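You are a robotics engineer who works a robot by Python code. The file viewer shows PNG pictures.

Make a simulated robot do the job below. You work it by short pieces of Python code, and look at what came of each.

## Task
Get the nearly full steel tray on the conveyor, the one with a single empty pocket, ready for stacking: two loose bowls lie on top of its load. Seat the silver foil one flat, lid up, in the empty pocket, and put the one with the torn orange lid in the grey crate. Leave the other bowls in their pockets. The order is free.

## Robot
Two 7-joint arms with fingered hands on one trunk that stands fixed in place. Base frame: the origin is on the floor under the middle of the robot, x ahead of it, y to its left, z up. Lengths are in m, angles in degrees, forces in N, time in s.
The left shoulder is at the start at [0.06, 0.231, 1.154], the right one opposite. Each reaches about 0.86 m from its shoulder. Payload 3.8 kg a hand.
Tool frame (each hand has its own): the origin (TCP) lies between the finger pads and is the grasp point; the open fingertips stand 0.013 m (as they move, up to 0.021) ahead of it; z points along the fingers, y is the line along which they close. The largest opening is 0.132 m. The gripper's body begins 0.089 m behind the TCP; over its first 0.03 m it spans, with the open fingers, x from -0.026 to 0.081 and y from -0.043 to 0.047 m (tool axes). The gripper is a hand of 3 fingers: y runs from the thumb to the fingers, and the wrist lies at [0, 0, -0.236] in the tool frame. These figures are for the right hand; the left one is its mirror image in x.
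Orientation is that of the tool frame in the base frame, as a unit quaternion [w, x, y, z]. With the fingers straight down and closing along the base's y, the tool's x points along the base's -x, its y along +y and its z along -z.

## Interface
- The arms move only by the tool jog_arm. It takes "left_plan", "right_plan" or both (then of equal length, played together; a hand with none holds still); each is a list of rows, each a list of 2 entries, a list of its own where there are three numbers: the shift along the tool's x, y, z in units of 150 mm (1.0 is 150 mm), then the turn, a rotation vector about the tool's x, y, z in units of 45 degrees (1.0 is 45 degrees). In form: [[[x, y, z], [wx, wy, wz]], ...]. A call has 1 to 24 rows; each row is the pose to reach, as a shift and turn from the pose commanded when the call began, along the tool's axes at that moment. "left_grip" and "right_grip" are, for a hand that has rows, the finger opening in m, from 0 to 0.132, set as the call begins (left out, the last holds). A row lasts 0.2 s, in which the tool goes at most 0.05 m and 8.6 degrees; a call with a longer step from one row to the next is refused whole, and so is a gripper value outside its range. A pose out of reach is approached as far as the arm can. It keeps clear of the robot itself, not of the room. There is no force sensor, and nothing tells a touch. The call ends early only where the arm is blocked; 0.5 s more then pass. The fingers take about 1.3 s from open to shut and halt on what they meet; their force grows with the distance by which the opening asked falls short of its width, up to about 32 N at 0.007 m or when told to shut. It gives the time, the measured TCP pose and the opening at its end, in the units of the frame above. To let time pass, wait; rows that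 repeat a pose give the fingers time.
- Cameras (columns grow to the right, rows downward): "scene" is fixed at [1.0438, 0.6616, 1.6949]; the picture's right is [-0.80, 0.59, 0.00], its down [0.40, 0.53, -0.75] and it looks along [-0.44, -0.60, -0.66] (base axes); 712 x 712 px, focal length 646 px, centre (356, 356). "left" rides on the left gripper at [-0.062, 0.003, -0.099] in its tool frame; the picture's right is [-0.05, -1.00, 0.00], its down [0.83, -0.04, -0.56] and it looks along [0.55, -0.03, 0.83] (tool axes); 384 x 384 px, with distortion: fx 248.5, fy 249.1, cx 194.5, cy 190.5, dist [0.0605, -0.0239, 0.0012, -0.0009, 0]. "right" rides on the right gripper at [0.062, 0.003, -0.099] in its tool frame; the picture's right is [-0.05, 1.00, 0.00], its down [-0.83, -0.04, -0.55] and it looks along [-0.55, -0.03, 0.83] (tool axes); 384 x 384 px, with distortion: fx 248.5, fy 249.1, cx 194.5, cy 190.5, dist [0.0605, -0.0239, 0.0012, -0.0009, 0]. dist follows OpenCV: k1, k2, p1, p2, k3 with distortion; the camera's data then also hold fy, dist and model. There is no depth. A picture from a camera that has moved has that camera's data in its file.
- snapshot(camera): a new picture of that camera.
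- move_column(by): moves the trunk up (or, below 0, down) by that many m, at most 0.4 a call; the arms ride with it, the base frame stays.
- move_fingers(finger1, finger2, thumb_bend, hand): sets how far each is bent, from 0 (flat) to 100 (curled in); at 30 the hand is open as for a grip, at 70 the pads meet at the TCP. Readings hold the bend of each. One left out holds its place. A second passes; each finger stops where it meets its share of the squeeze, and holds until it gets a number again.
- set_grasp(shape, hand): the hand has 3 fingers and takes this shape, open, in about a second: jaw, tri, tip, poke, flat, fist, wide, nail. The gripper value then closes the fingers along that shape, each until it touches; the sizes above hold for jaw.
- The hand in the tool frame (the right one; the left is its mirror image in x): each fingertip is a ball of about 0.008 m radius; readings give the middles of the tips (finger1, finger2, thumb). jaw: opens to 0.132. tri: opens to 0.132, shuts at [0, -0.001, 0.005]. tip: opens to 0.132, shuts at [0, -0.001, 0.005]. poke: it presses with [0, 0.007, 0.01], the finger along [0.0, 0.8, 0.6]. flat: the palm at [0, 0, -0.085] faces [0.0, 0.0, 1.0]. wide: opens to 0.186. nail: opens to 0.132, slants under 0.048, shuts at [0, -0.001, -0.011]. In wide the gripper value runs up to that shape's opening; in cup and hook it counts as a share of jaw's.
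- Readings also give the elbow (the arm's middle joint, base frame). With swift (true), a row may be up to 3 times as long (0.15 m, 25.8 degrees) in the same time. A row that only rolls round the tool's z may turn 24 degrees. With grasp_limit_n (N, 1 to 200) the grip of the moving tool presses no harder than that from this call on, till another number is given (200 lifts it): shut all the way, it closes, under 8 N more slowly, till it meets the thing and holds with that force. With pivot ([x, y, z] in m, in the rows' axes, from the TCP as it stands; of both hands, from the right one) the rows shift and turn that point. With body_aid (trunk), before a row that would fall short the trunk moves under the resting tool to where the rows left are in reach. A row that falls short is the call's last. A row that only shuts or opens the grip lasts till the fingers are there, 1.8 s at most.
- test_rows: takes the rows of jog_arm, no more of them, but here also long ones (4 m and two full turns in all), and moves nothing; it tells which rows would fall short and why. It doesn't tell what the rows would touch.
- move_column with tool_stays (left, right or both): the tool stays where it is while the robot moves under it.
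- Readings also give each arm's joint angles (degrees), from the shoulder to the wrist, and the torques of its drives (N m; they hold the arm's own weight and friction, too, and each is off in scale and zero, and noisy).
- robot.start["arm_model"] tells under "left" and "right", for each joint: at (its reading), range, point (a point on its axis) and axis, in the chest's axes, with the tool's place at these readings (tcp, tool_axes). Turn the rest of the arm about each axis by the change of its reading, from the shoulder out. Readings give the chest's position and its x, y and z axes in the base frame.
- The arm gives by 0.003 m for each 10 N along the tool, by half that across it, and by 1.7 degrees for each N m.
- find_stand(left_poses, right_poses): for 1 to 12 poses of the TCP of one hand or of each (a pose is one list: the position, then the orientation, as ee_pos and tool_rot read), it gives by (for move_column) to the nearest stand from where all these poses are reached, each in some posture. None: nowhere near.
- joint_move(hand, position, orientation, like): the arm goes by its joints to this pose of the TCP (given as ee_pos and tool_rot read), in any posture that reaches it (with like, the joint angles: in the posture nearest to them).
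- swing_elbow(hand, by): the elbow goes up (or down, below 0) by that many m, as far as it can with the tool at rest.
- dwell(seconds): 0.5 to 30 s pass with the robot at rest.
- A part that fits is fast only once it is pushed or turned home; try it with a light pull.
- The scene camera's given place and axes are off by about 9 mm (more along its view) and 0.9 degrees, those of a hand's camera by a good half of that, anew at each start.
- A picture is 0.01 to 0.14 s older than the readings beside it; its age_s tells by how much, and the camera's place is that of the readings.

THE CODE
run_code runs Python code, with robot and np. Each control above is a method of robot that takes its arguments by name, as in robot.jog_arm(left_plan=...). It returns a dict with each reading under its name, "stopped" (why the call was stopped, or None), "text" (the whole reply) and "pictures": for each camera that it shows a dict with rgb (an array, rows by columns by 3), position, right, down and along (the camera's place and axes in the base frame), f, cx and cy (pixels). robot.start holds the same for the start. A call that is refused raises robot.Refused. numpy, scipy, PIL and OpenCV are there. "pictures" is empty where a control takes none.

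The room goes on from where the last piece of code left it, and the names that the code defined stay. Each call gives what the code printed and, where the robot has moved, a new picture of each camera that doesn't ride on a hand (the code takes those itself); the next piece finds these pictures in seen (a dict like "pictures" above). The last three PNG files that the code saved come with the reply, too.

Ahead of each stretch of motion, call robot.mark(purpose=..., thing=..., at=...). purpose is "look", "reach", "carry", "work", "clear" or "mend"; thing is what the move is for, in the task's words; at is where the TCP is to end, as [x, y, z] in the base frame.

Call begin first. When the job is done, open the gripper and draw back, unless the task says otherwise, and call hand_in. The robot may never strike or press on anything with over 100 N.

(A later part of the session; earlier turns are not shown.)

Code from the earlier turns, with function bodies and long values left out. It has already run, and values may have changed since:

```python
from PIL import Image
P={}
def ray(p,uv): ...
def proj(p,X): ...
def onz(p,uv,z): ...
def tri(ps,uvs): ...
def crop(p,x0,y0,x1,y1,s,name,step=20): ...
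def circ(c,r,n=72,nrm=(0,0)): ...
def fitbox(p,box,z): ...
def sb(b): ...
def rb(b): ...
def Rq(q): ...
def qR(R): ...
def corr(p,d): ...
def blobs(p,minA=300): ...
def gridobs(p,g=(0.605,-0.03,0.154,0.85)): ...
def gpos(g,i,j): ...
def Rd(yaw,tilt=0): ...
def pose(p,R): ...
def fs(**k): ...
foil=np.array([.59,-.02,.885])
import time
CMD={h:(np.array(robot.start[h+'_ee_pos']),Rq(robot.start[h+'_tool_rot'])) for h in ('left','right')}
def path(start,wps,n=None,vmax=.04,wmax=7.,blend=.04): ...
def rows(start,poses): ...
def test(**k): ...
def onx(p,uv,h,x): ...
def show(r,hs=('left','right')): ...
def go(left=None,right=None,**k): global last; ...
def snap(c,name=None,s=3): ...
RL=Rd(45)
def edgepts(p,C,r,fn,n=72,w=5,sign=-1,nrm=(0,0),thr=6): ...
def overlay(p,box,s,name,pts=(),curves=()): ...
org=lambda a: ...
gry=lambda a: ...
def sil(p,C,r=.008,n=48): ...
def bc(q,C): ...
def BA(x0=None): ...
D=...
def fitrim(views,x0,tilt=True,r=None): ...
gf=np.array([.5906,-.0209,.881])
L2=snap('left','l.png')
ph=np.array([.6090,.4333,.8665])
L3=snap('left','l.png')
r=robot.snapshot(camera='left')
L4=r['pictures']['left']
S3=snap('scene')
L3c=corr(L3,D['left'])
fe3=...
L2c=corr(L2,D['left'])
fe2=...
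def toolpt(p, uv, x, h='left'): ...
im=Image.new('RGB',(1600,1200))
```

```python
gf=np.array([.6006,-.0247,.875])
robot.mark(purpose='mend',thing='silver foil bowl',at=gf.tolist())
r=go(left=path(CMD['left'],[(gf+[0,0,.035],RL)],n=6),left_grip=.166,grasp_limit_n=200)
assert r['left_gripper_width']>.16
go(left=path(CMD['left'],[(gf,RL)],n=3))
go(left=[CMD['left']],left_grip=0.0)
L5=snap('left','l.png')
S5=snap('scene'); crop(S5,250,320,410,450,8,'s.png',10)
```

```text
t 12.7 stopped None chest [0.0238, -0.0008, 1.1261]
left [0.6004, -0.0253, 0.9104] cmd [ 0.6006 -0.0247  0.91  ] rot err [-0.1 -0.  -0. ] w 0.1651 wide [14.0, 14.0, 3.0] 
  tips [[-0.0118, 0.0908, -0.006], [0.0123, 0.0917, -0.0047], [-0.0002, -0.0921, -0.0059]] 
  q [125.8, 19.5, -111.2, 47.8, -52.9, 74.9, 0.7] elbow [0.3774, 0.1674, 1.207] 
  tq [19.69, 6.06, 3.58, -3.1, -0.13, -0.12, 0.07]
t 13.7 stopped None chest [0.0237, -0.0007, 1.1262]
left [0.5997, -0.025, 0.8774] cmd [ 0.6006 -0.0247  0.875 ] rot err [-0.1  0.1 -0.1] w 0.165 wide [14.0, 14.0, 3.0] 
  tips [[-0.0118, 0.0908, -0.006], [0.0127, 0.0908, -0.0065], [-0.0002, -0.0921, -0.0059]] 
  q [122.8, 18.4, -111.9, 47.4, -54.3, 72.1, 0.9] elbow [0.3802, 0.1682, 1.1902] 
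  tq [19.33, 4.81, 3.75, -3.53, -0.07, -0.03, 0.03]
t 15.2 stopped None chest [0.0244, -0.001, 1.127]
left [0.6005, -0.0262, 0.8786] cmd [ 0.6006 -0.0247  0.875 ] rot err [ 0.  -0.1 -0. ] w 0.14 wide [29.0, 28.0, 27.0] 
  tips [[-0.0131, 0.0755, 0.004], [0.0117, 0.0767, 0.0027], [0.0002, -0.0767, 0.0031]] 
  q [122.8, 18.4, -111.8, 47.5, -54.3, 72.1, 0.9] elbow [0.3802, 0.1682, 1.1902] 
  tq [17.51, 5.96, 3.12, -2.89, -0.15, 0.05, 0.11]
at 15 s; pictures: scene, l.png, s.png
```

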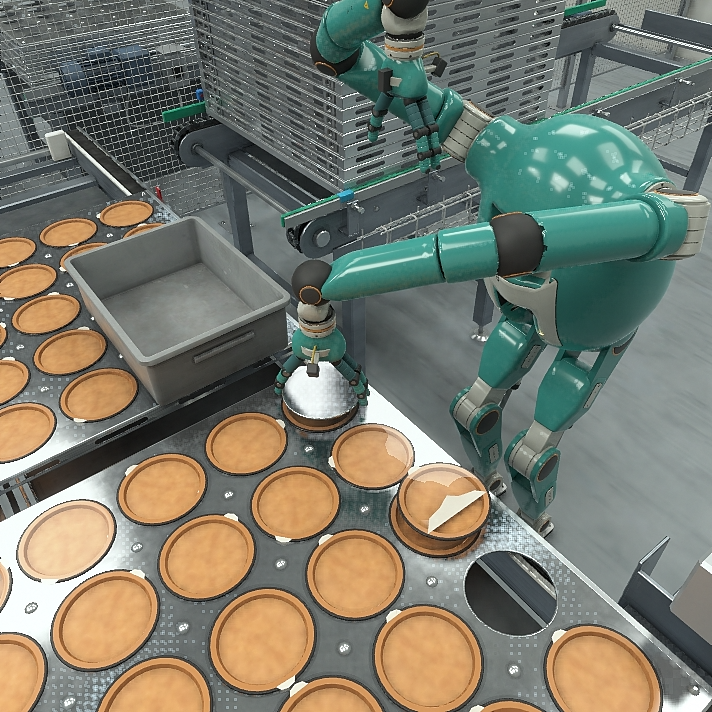

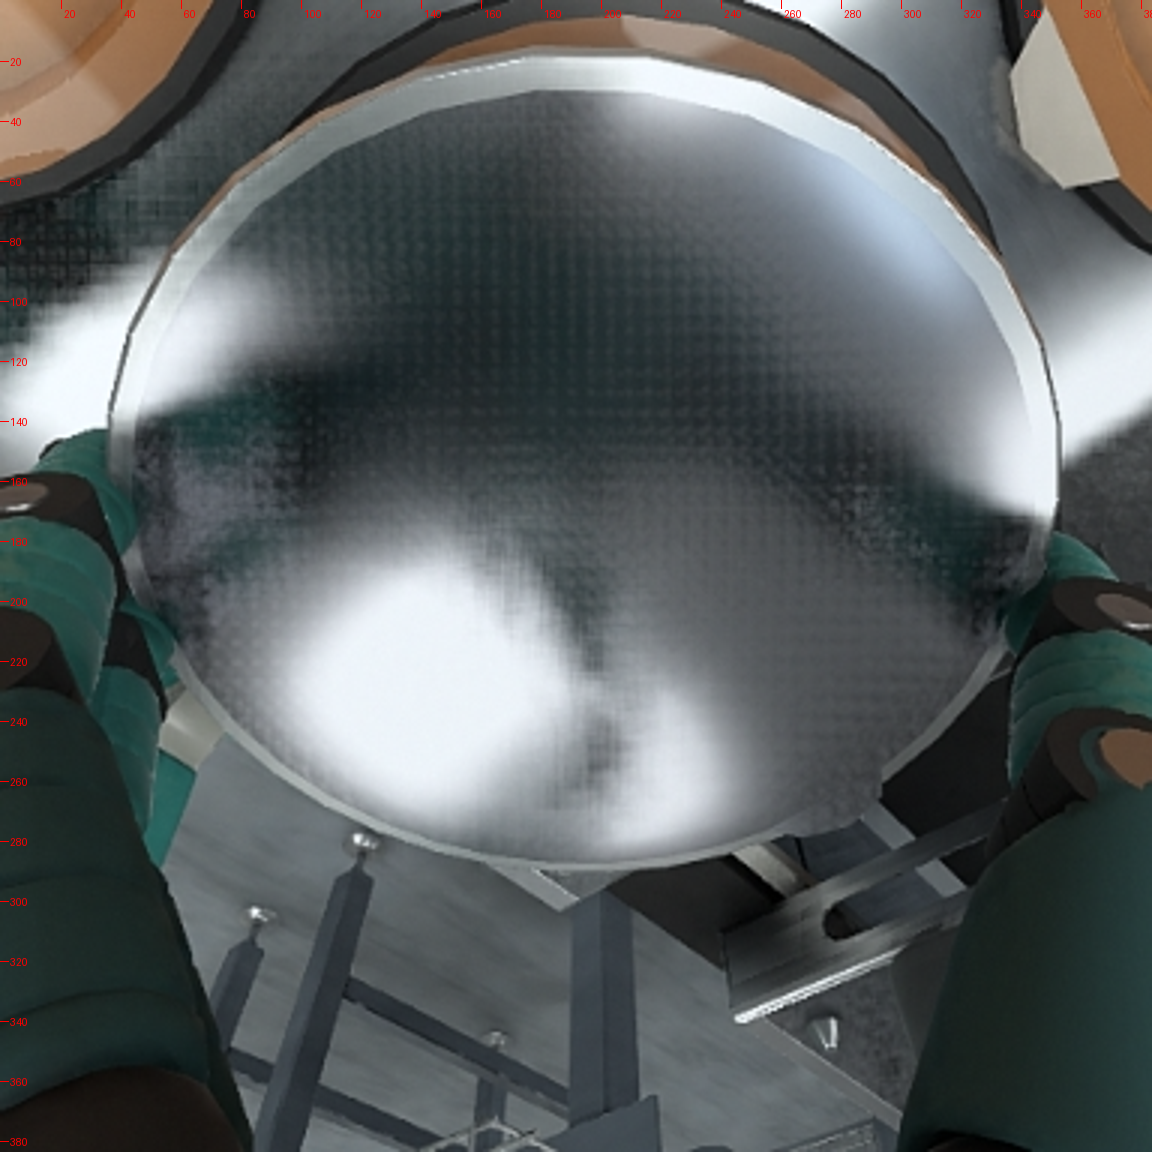

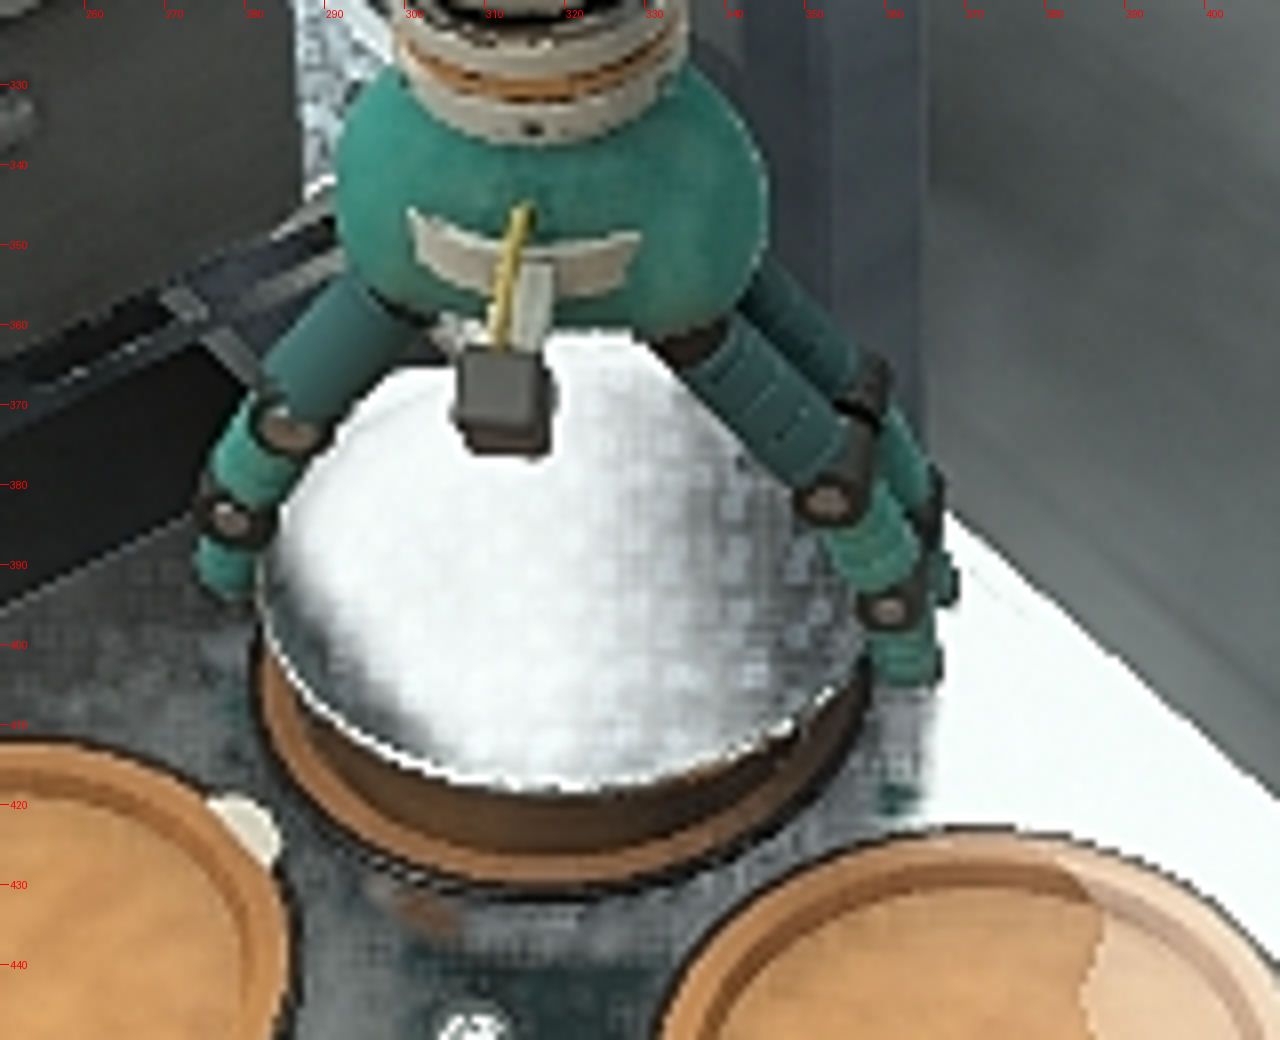

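```python
def rimtool(p,h,x0=None,name=None,fn=gry,r=.0706,w=6):
    q=corr(p,D[h]); x=np.r_[x0,r,0,0] if len(x0)==3 else x0
    for it,ww in enumerate((w,3)):
        e=edgepts(q,x[:3],x[3],fn,n=90,w=ww,sign=0,nrm=x[4:],thr=5)
        x=fitrim([(q,e)],x[:3],True,r)
    if name: overlay(q,(0,0,384,384),3,name,[e],[circ(x[:3],x[3],nrm=x[4:])])
    return x
robot.mark(purpose='carry',thing='silver foil bowl',at=ph.tolist())
go(left=[(gf+[0,0,z],RL) for z in (.003,.008,.013)])
L6=snap('left','l.png')
a=np.array(L5['rgb'],float);b=np.array(L6['rgb'],float)
Image.fromarray(np.stack([a.mean(2),b.mean(2),b.mean(2)],2).astype(np.uint8)).resize((1152,1152),Image.BICUBIC).save('d.png')
```

```text
t 16.3 stopped None chest [0.0234, -0.0001, 1.1264]
left [0.5996, -0.0249, 0.8877] cmd [ 0.6006 -0.0247  0.888 ] rot err [-0.1 -0.  -0. ] w 0.128 wide [29.0, 29.0, 31.0] 
  tips [[-0.0131, 0.0755, 0.004], [0.0117, 0.0766, 0.0039], [0.0002, -0.0767, 0.0031]] 
  q [123.8, 18.9, -111.4, 47.7, -54.1, 73.1, 1.0] elbow [0.3798, 0.1664, 1.1935] 
  tq [21.55, 6.51, 4.45, -3.19, 0.02, 0.08, 0.06]
at 16 s; pictures: scene, l.png, d.png
```

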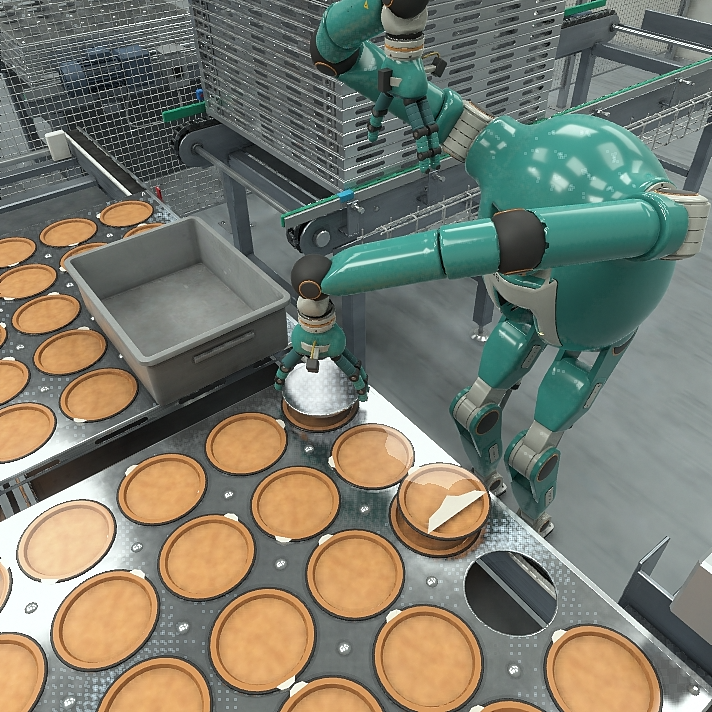

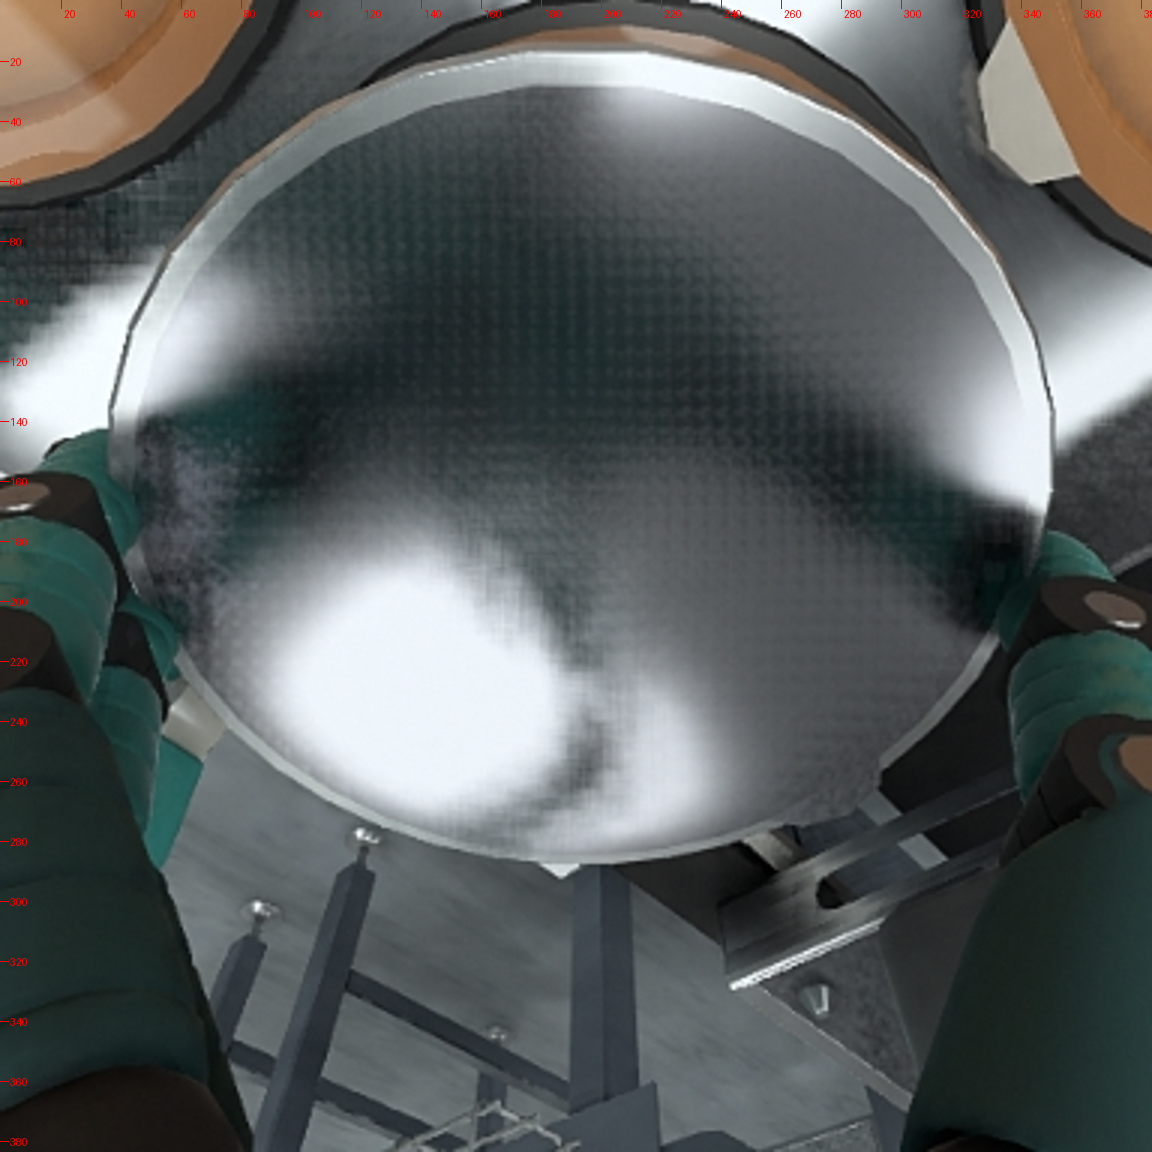

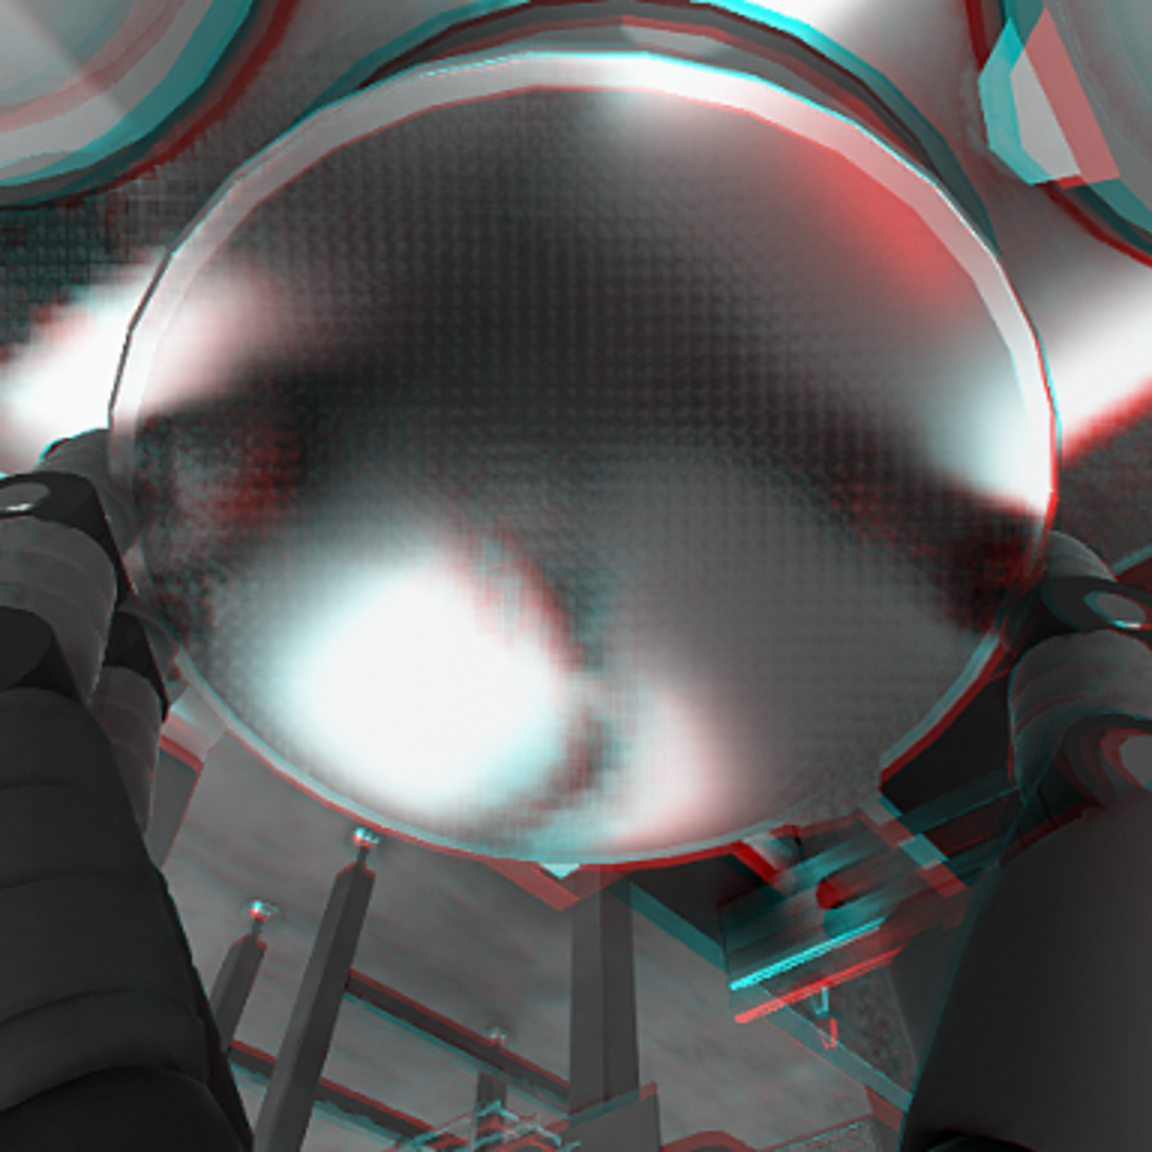

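```python
def diff(p,q,name='d.png'):
    a=p['rgb'].astype(float).mean(2);b=q['rgb'].astype(float).mean(2)
    Image.fromarray(np.stack([a,b,b],2).astype(np.uint8)).resize((1152,1152),Image.BICUBIC).save(name)
time.sleep(1.0)
L7=snap('left'); diff(L6,L7)
x5=rimtool(L5,'left',[.6,-.025,.8847]); x6=rimtool(L6,'left',[.6,-.025,.893]); x7=rimtool(L7,'left',x6,'l.png')
```

```text
[ 0.6004 -0.0239  0.8849  0.0706  0.0041 -0.0128] rms 2.92
[ 0.6002 -0.0236  0.885   0.0706  0.0078 -0.0158] rms 0.96
[ 0.6004 -0.0261  0.8932  0.0706 -0.011   0.0249] rms 2.79
[ 0.6007 -0.0262  0.8931  0.0706 -0.0165  0.0261] rms 1.18
[ 0.6008 -0.0263  0.8929  0.0706 -0.0183  0.0229] rms 2.46
[ 0.6009 -0.0263  0.893   0.0706 -0.0189  0.0258] rms 1.18
at 16 s; pictures: d.png, l.png
```

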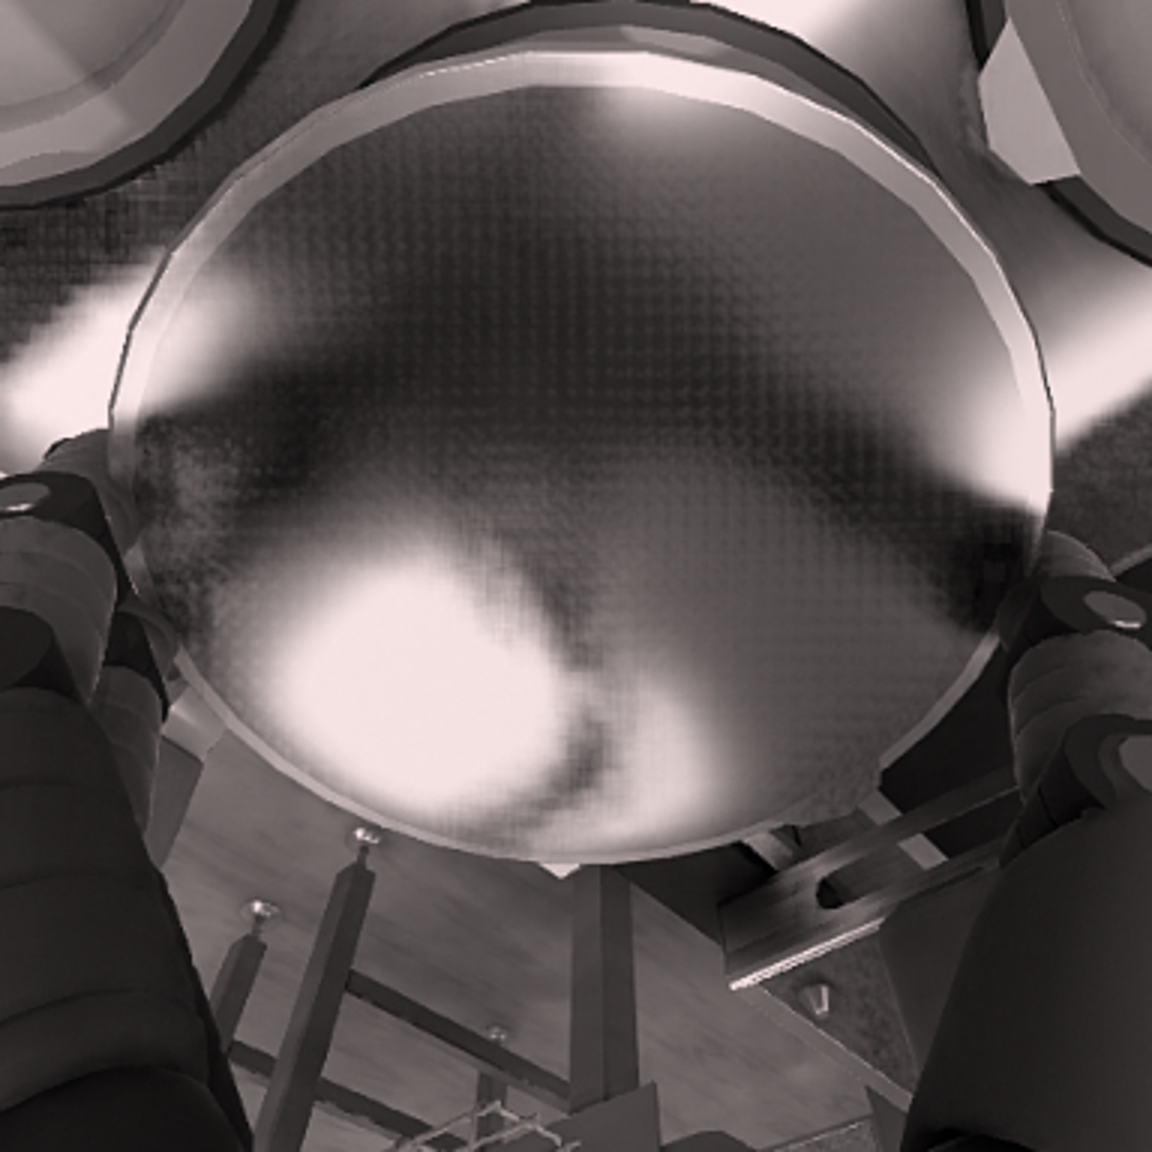

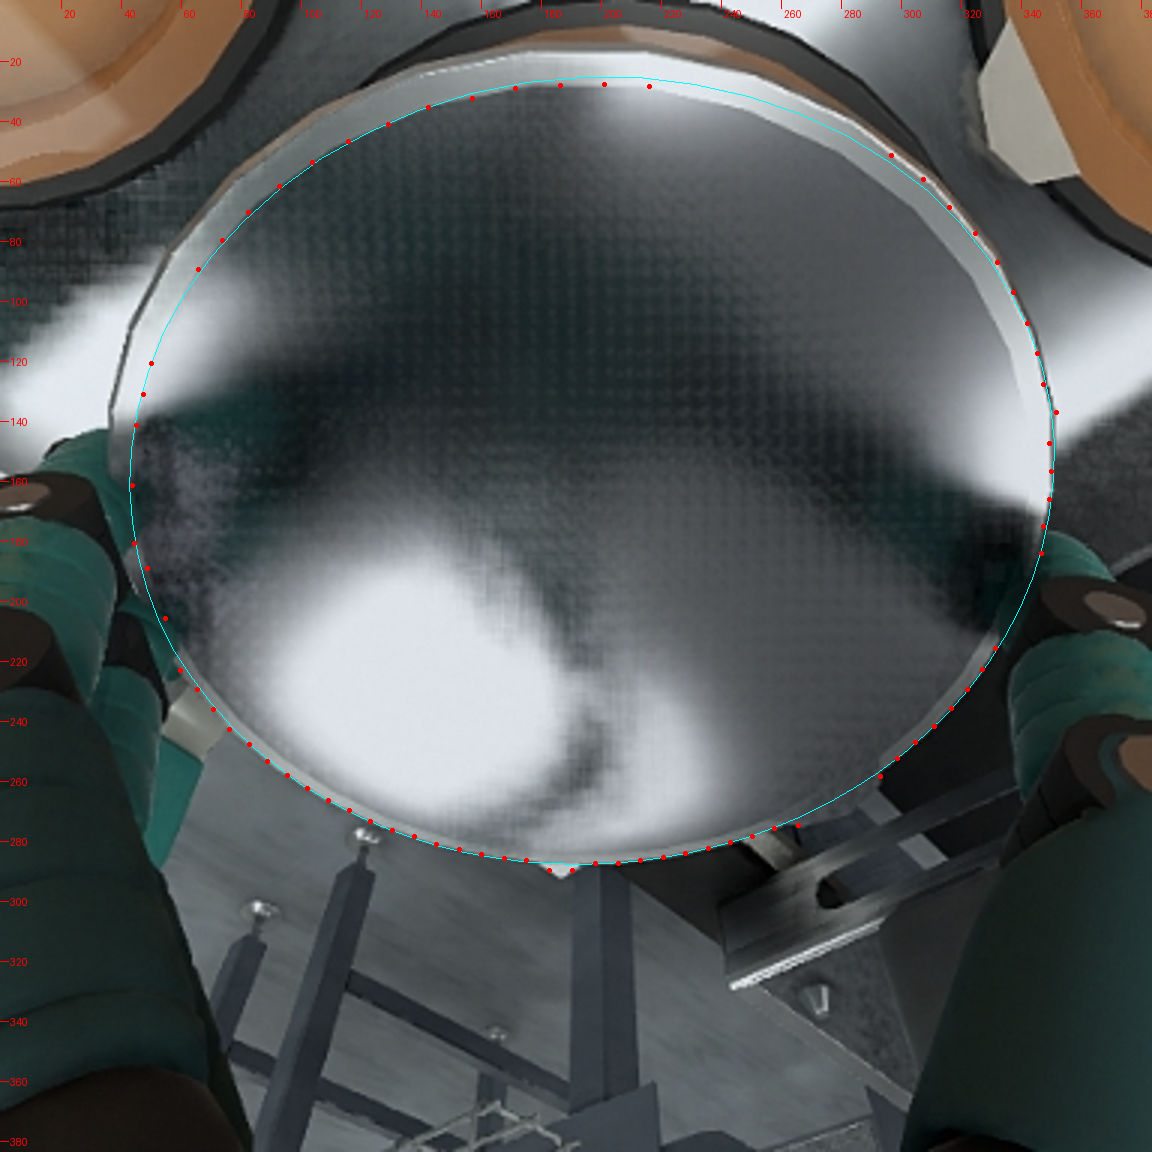

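```python
robot.mark(purpose='carry',thing='silver foil bowl',at=ph.tolist())
pl=path(CMD['left'],[(np.array([.601,-.01,.925]),RL),(np.array([.604,.13,.948]),RL),(np.array([.6085,.40,.948]),RL),(np.array([.609,.4333,.93]),RL),(np.array([.609,.4333,.90]),RL)],vmax=.03,blend=.02)
print(len(pl),np.array([p for p,R in pl]).round(3)[:,1:].tolist()); print(test(left=pl))
go(left=pl)
L8=snap('left','l.png'); diff(L7,L8)
S8=snap('scene'); crop(S8,430,480,600,650,7,'s.png',10)
```

```text
20 [[-0.022, 0.894], [-0.015, 0.912], [0.006, 0.927], [0.034, 0.932], [0.063, 0.937], [0.092, 0.942], [0.121, 0.946], [0.15, 0.948], [0.179, 0.948], [0.208, 0.948], [0.237, 0.948], [0.266, 0.948], [0.296, 0.948], [0.325, 0.948], [0.354, 0.948], [0.383, 0.948], [0.411, 0.942], [0.43, 0.925], [0.433, 0.907], [0.433, 0.9]]
every row is in reach
left fingertips at the last pose, as now bent (base frame): [[0.563, 0.496, 0.897], [0.546, 0.479, 0.897], [0.663, 0.379, 0.898]]
t 20.8 stopped None chest [0.0233, 0.0, 1.1263]
left [0.6088, 0.4332, 0.9003] cmd [0.609  0.4333 0.9   ] rot err [-0.1 -0.  -0. ] w 0.007 wide [70.0, 69.0, 66.0] 
  tips [[-0.0126, 0.0075, 0.0052], [0.0119, 0.0099, 0.0057], [-0.0006, -0.015, 0.0038]] 
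  q [115.4, 67.5, -115.2, 56.3, -58.4, 73.3, -40.4] elbow [0.3168, 0.4294, 1.208] 
  tq [16.7, 3.56, 4.52, -2.62, -0.08, -0.13, 0.07]
at 21 s; pictures: scene, l.png, d.png, s.png
```

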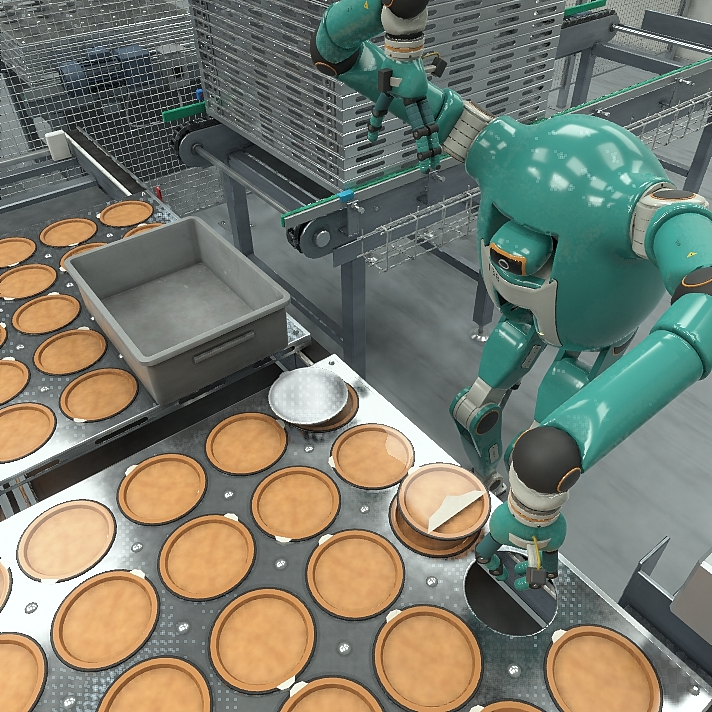

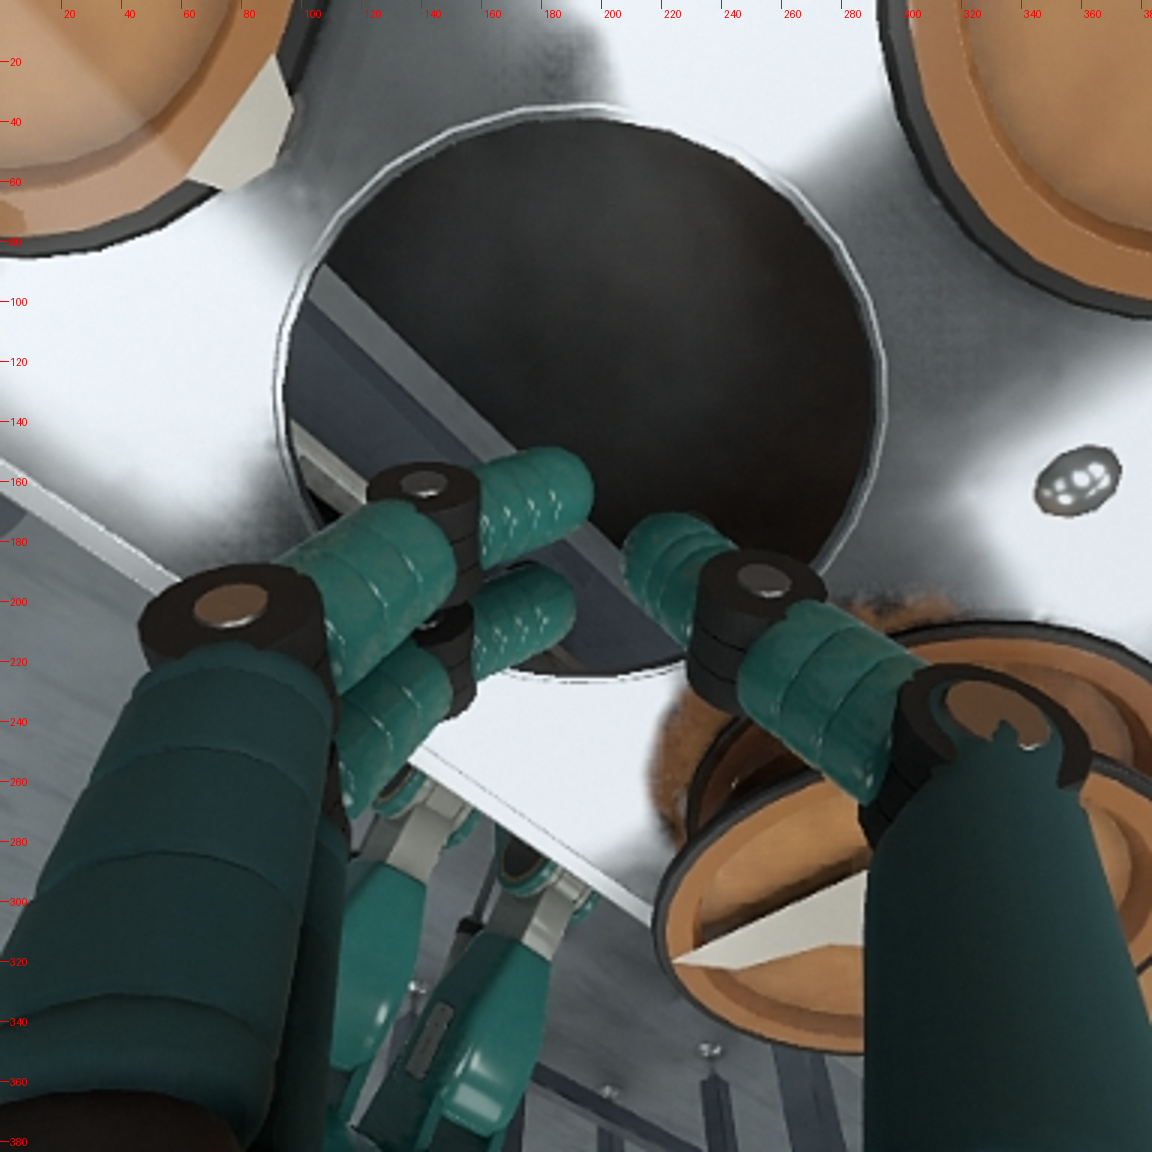

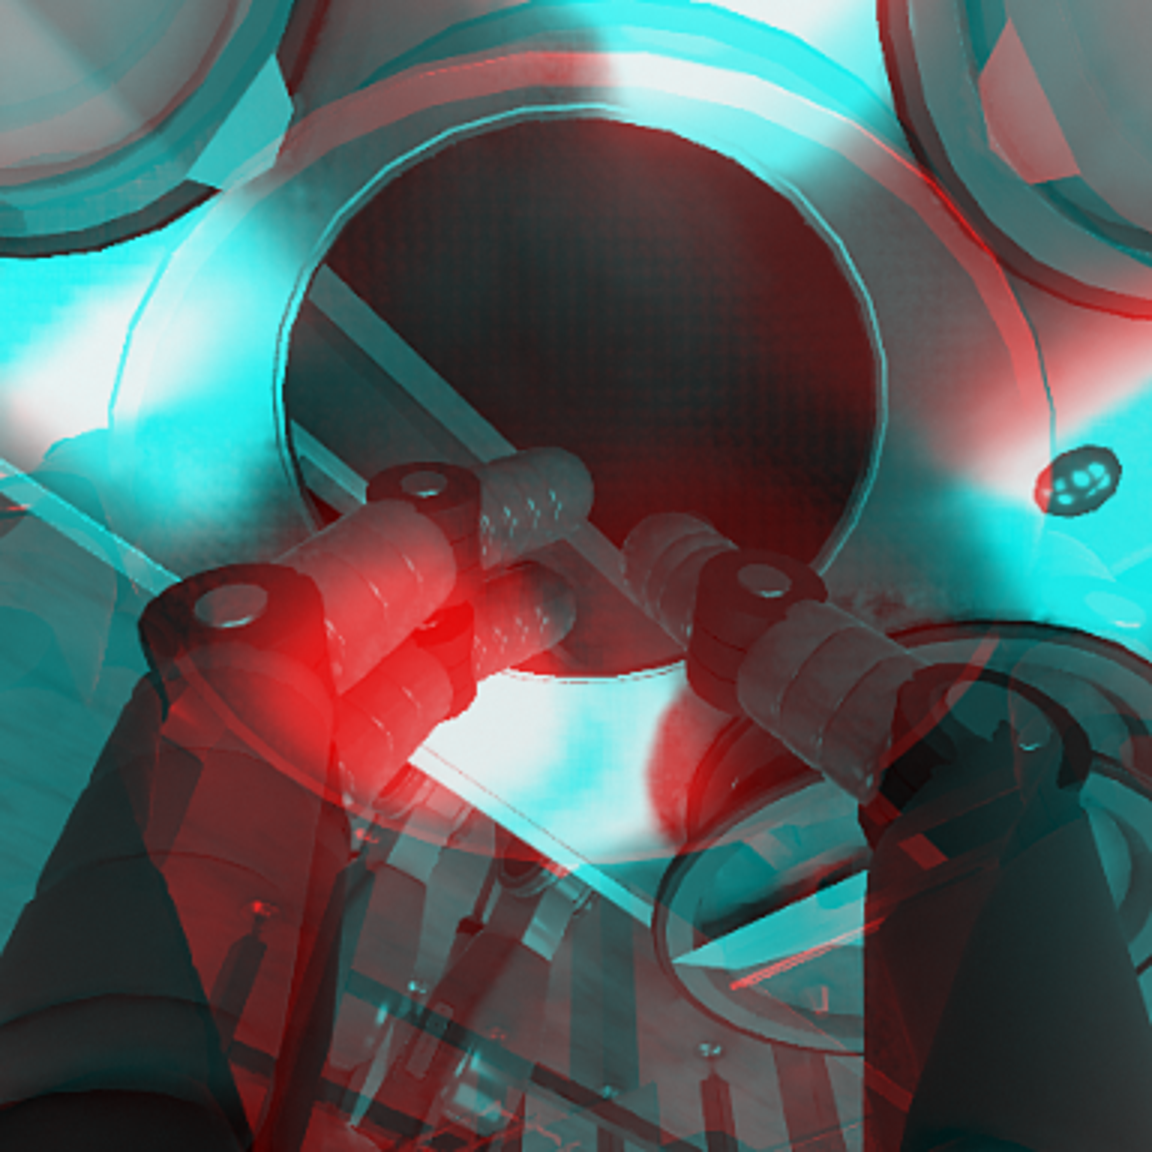

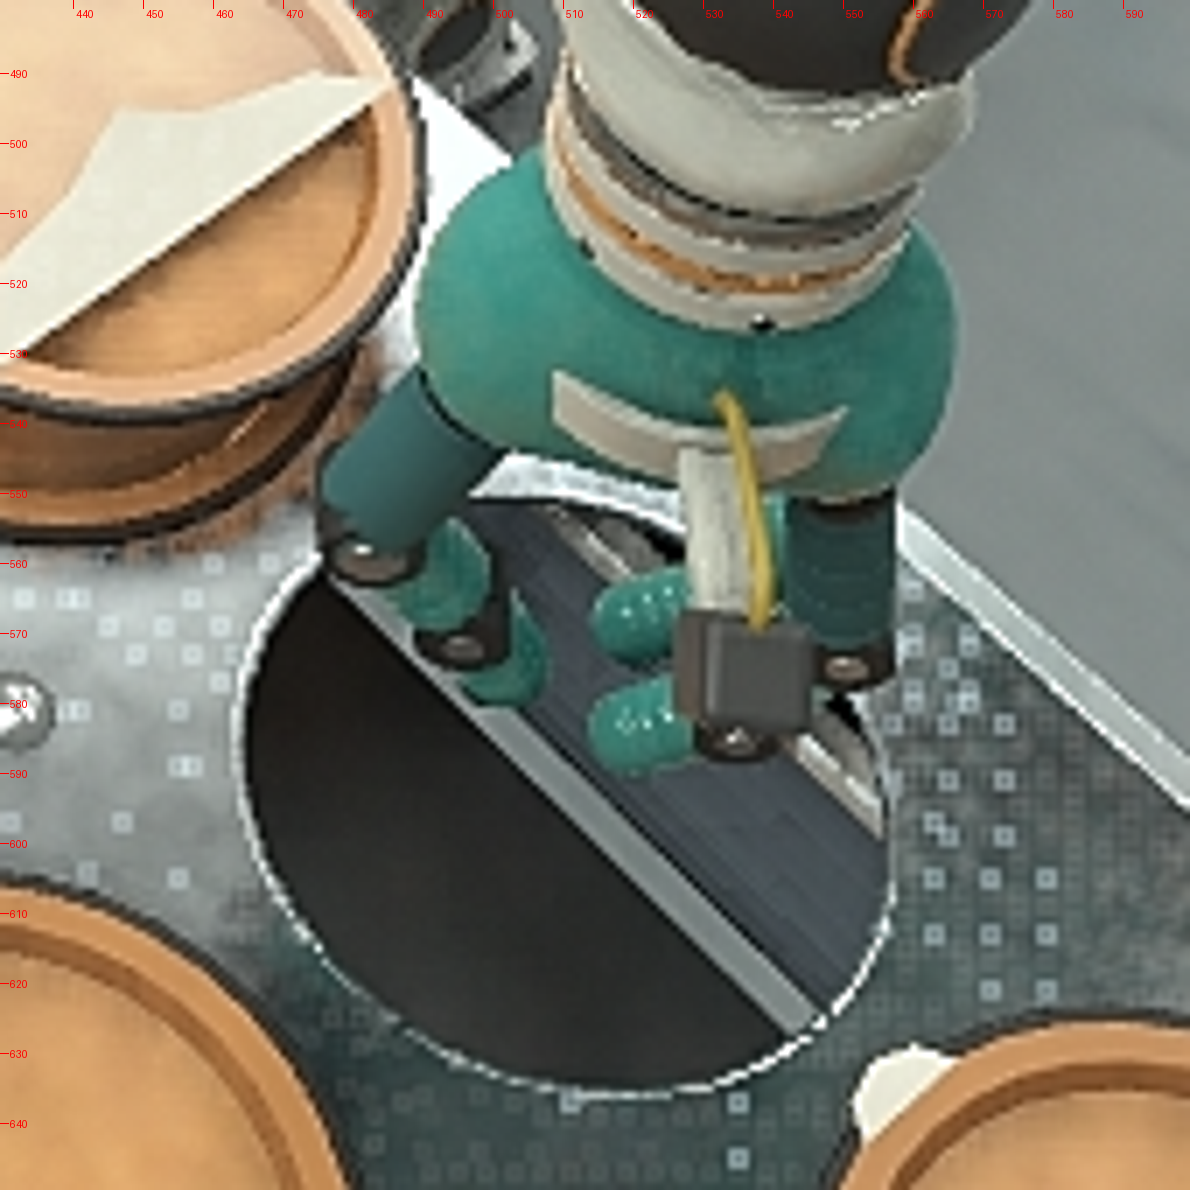

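```python
R8=snap('right'); crop(R8,190,140,320,250,10,'r.png',10)
crop(S8,255,345,375,445,10,'s.png',10)
for nm,p,f,t,tm in [('grasp1',L2,(18,497),(1132,610),(1133,757)),('grasp2',L5,(18,497),(1125,608),(1128,755)),('lift2',L6,(20,497),(1115,608),(1148,765))]:
    print(nm,toolpt(p,np.array(f)/3-.5,-.021),toolpt(p,np.array(t)/3-.5,-.009),toolpt(p,np.array(tm)/3-.5,-.011))
im=Image.new('RGB',(1500,1000))
for k,p in enumerate((L2,L5,L6)): im.paste(crop(p,314,150,384,290,7,None),(500*k,0))
im.save('l.png')
```

```text
grasp1 [-0.021   0.0703 -0.0206] [-0.009  -0.0756 -0.0183] [-0.011  -0.0566 -0.0478]
grasp2 [-0.021   0.0703 -0.0206] [-0.009  -0.0749 -0.0179] [-0.011  -0.0562 -0.0476]
lift2 [-0.021   0.0701 -0.0206] [-0.009  -0.0735 -0.018 ] [-0.011  -0.0575 -0.0489]
at 21 s; pictures: r.png, s.png, l.png
```

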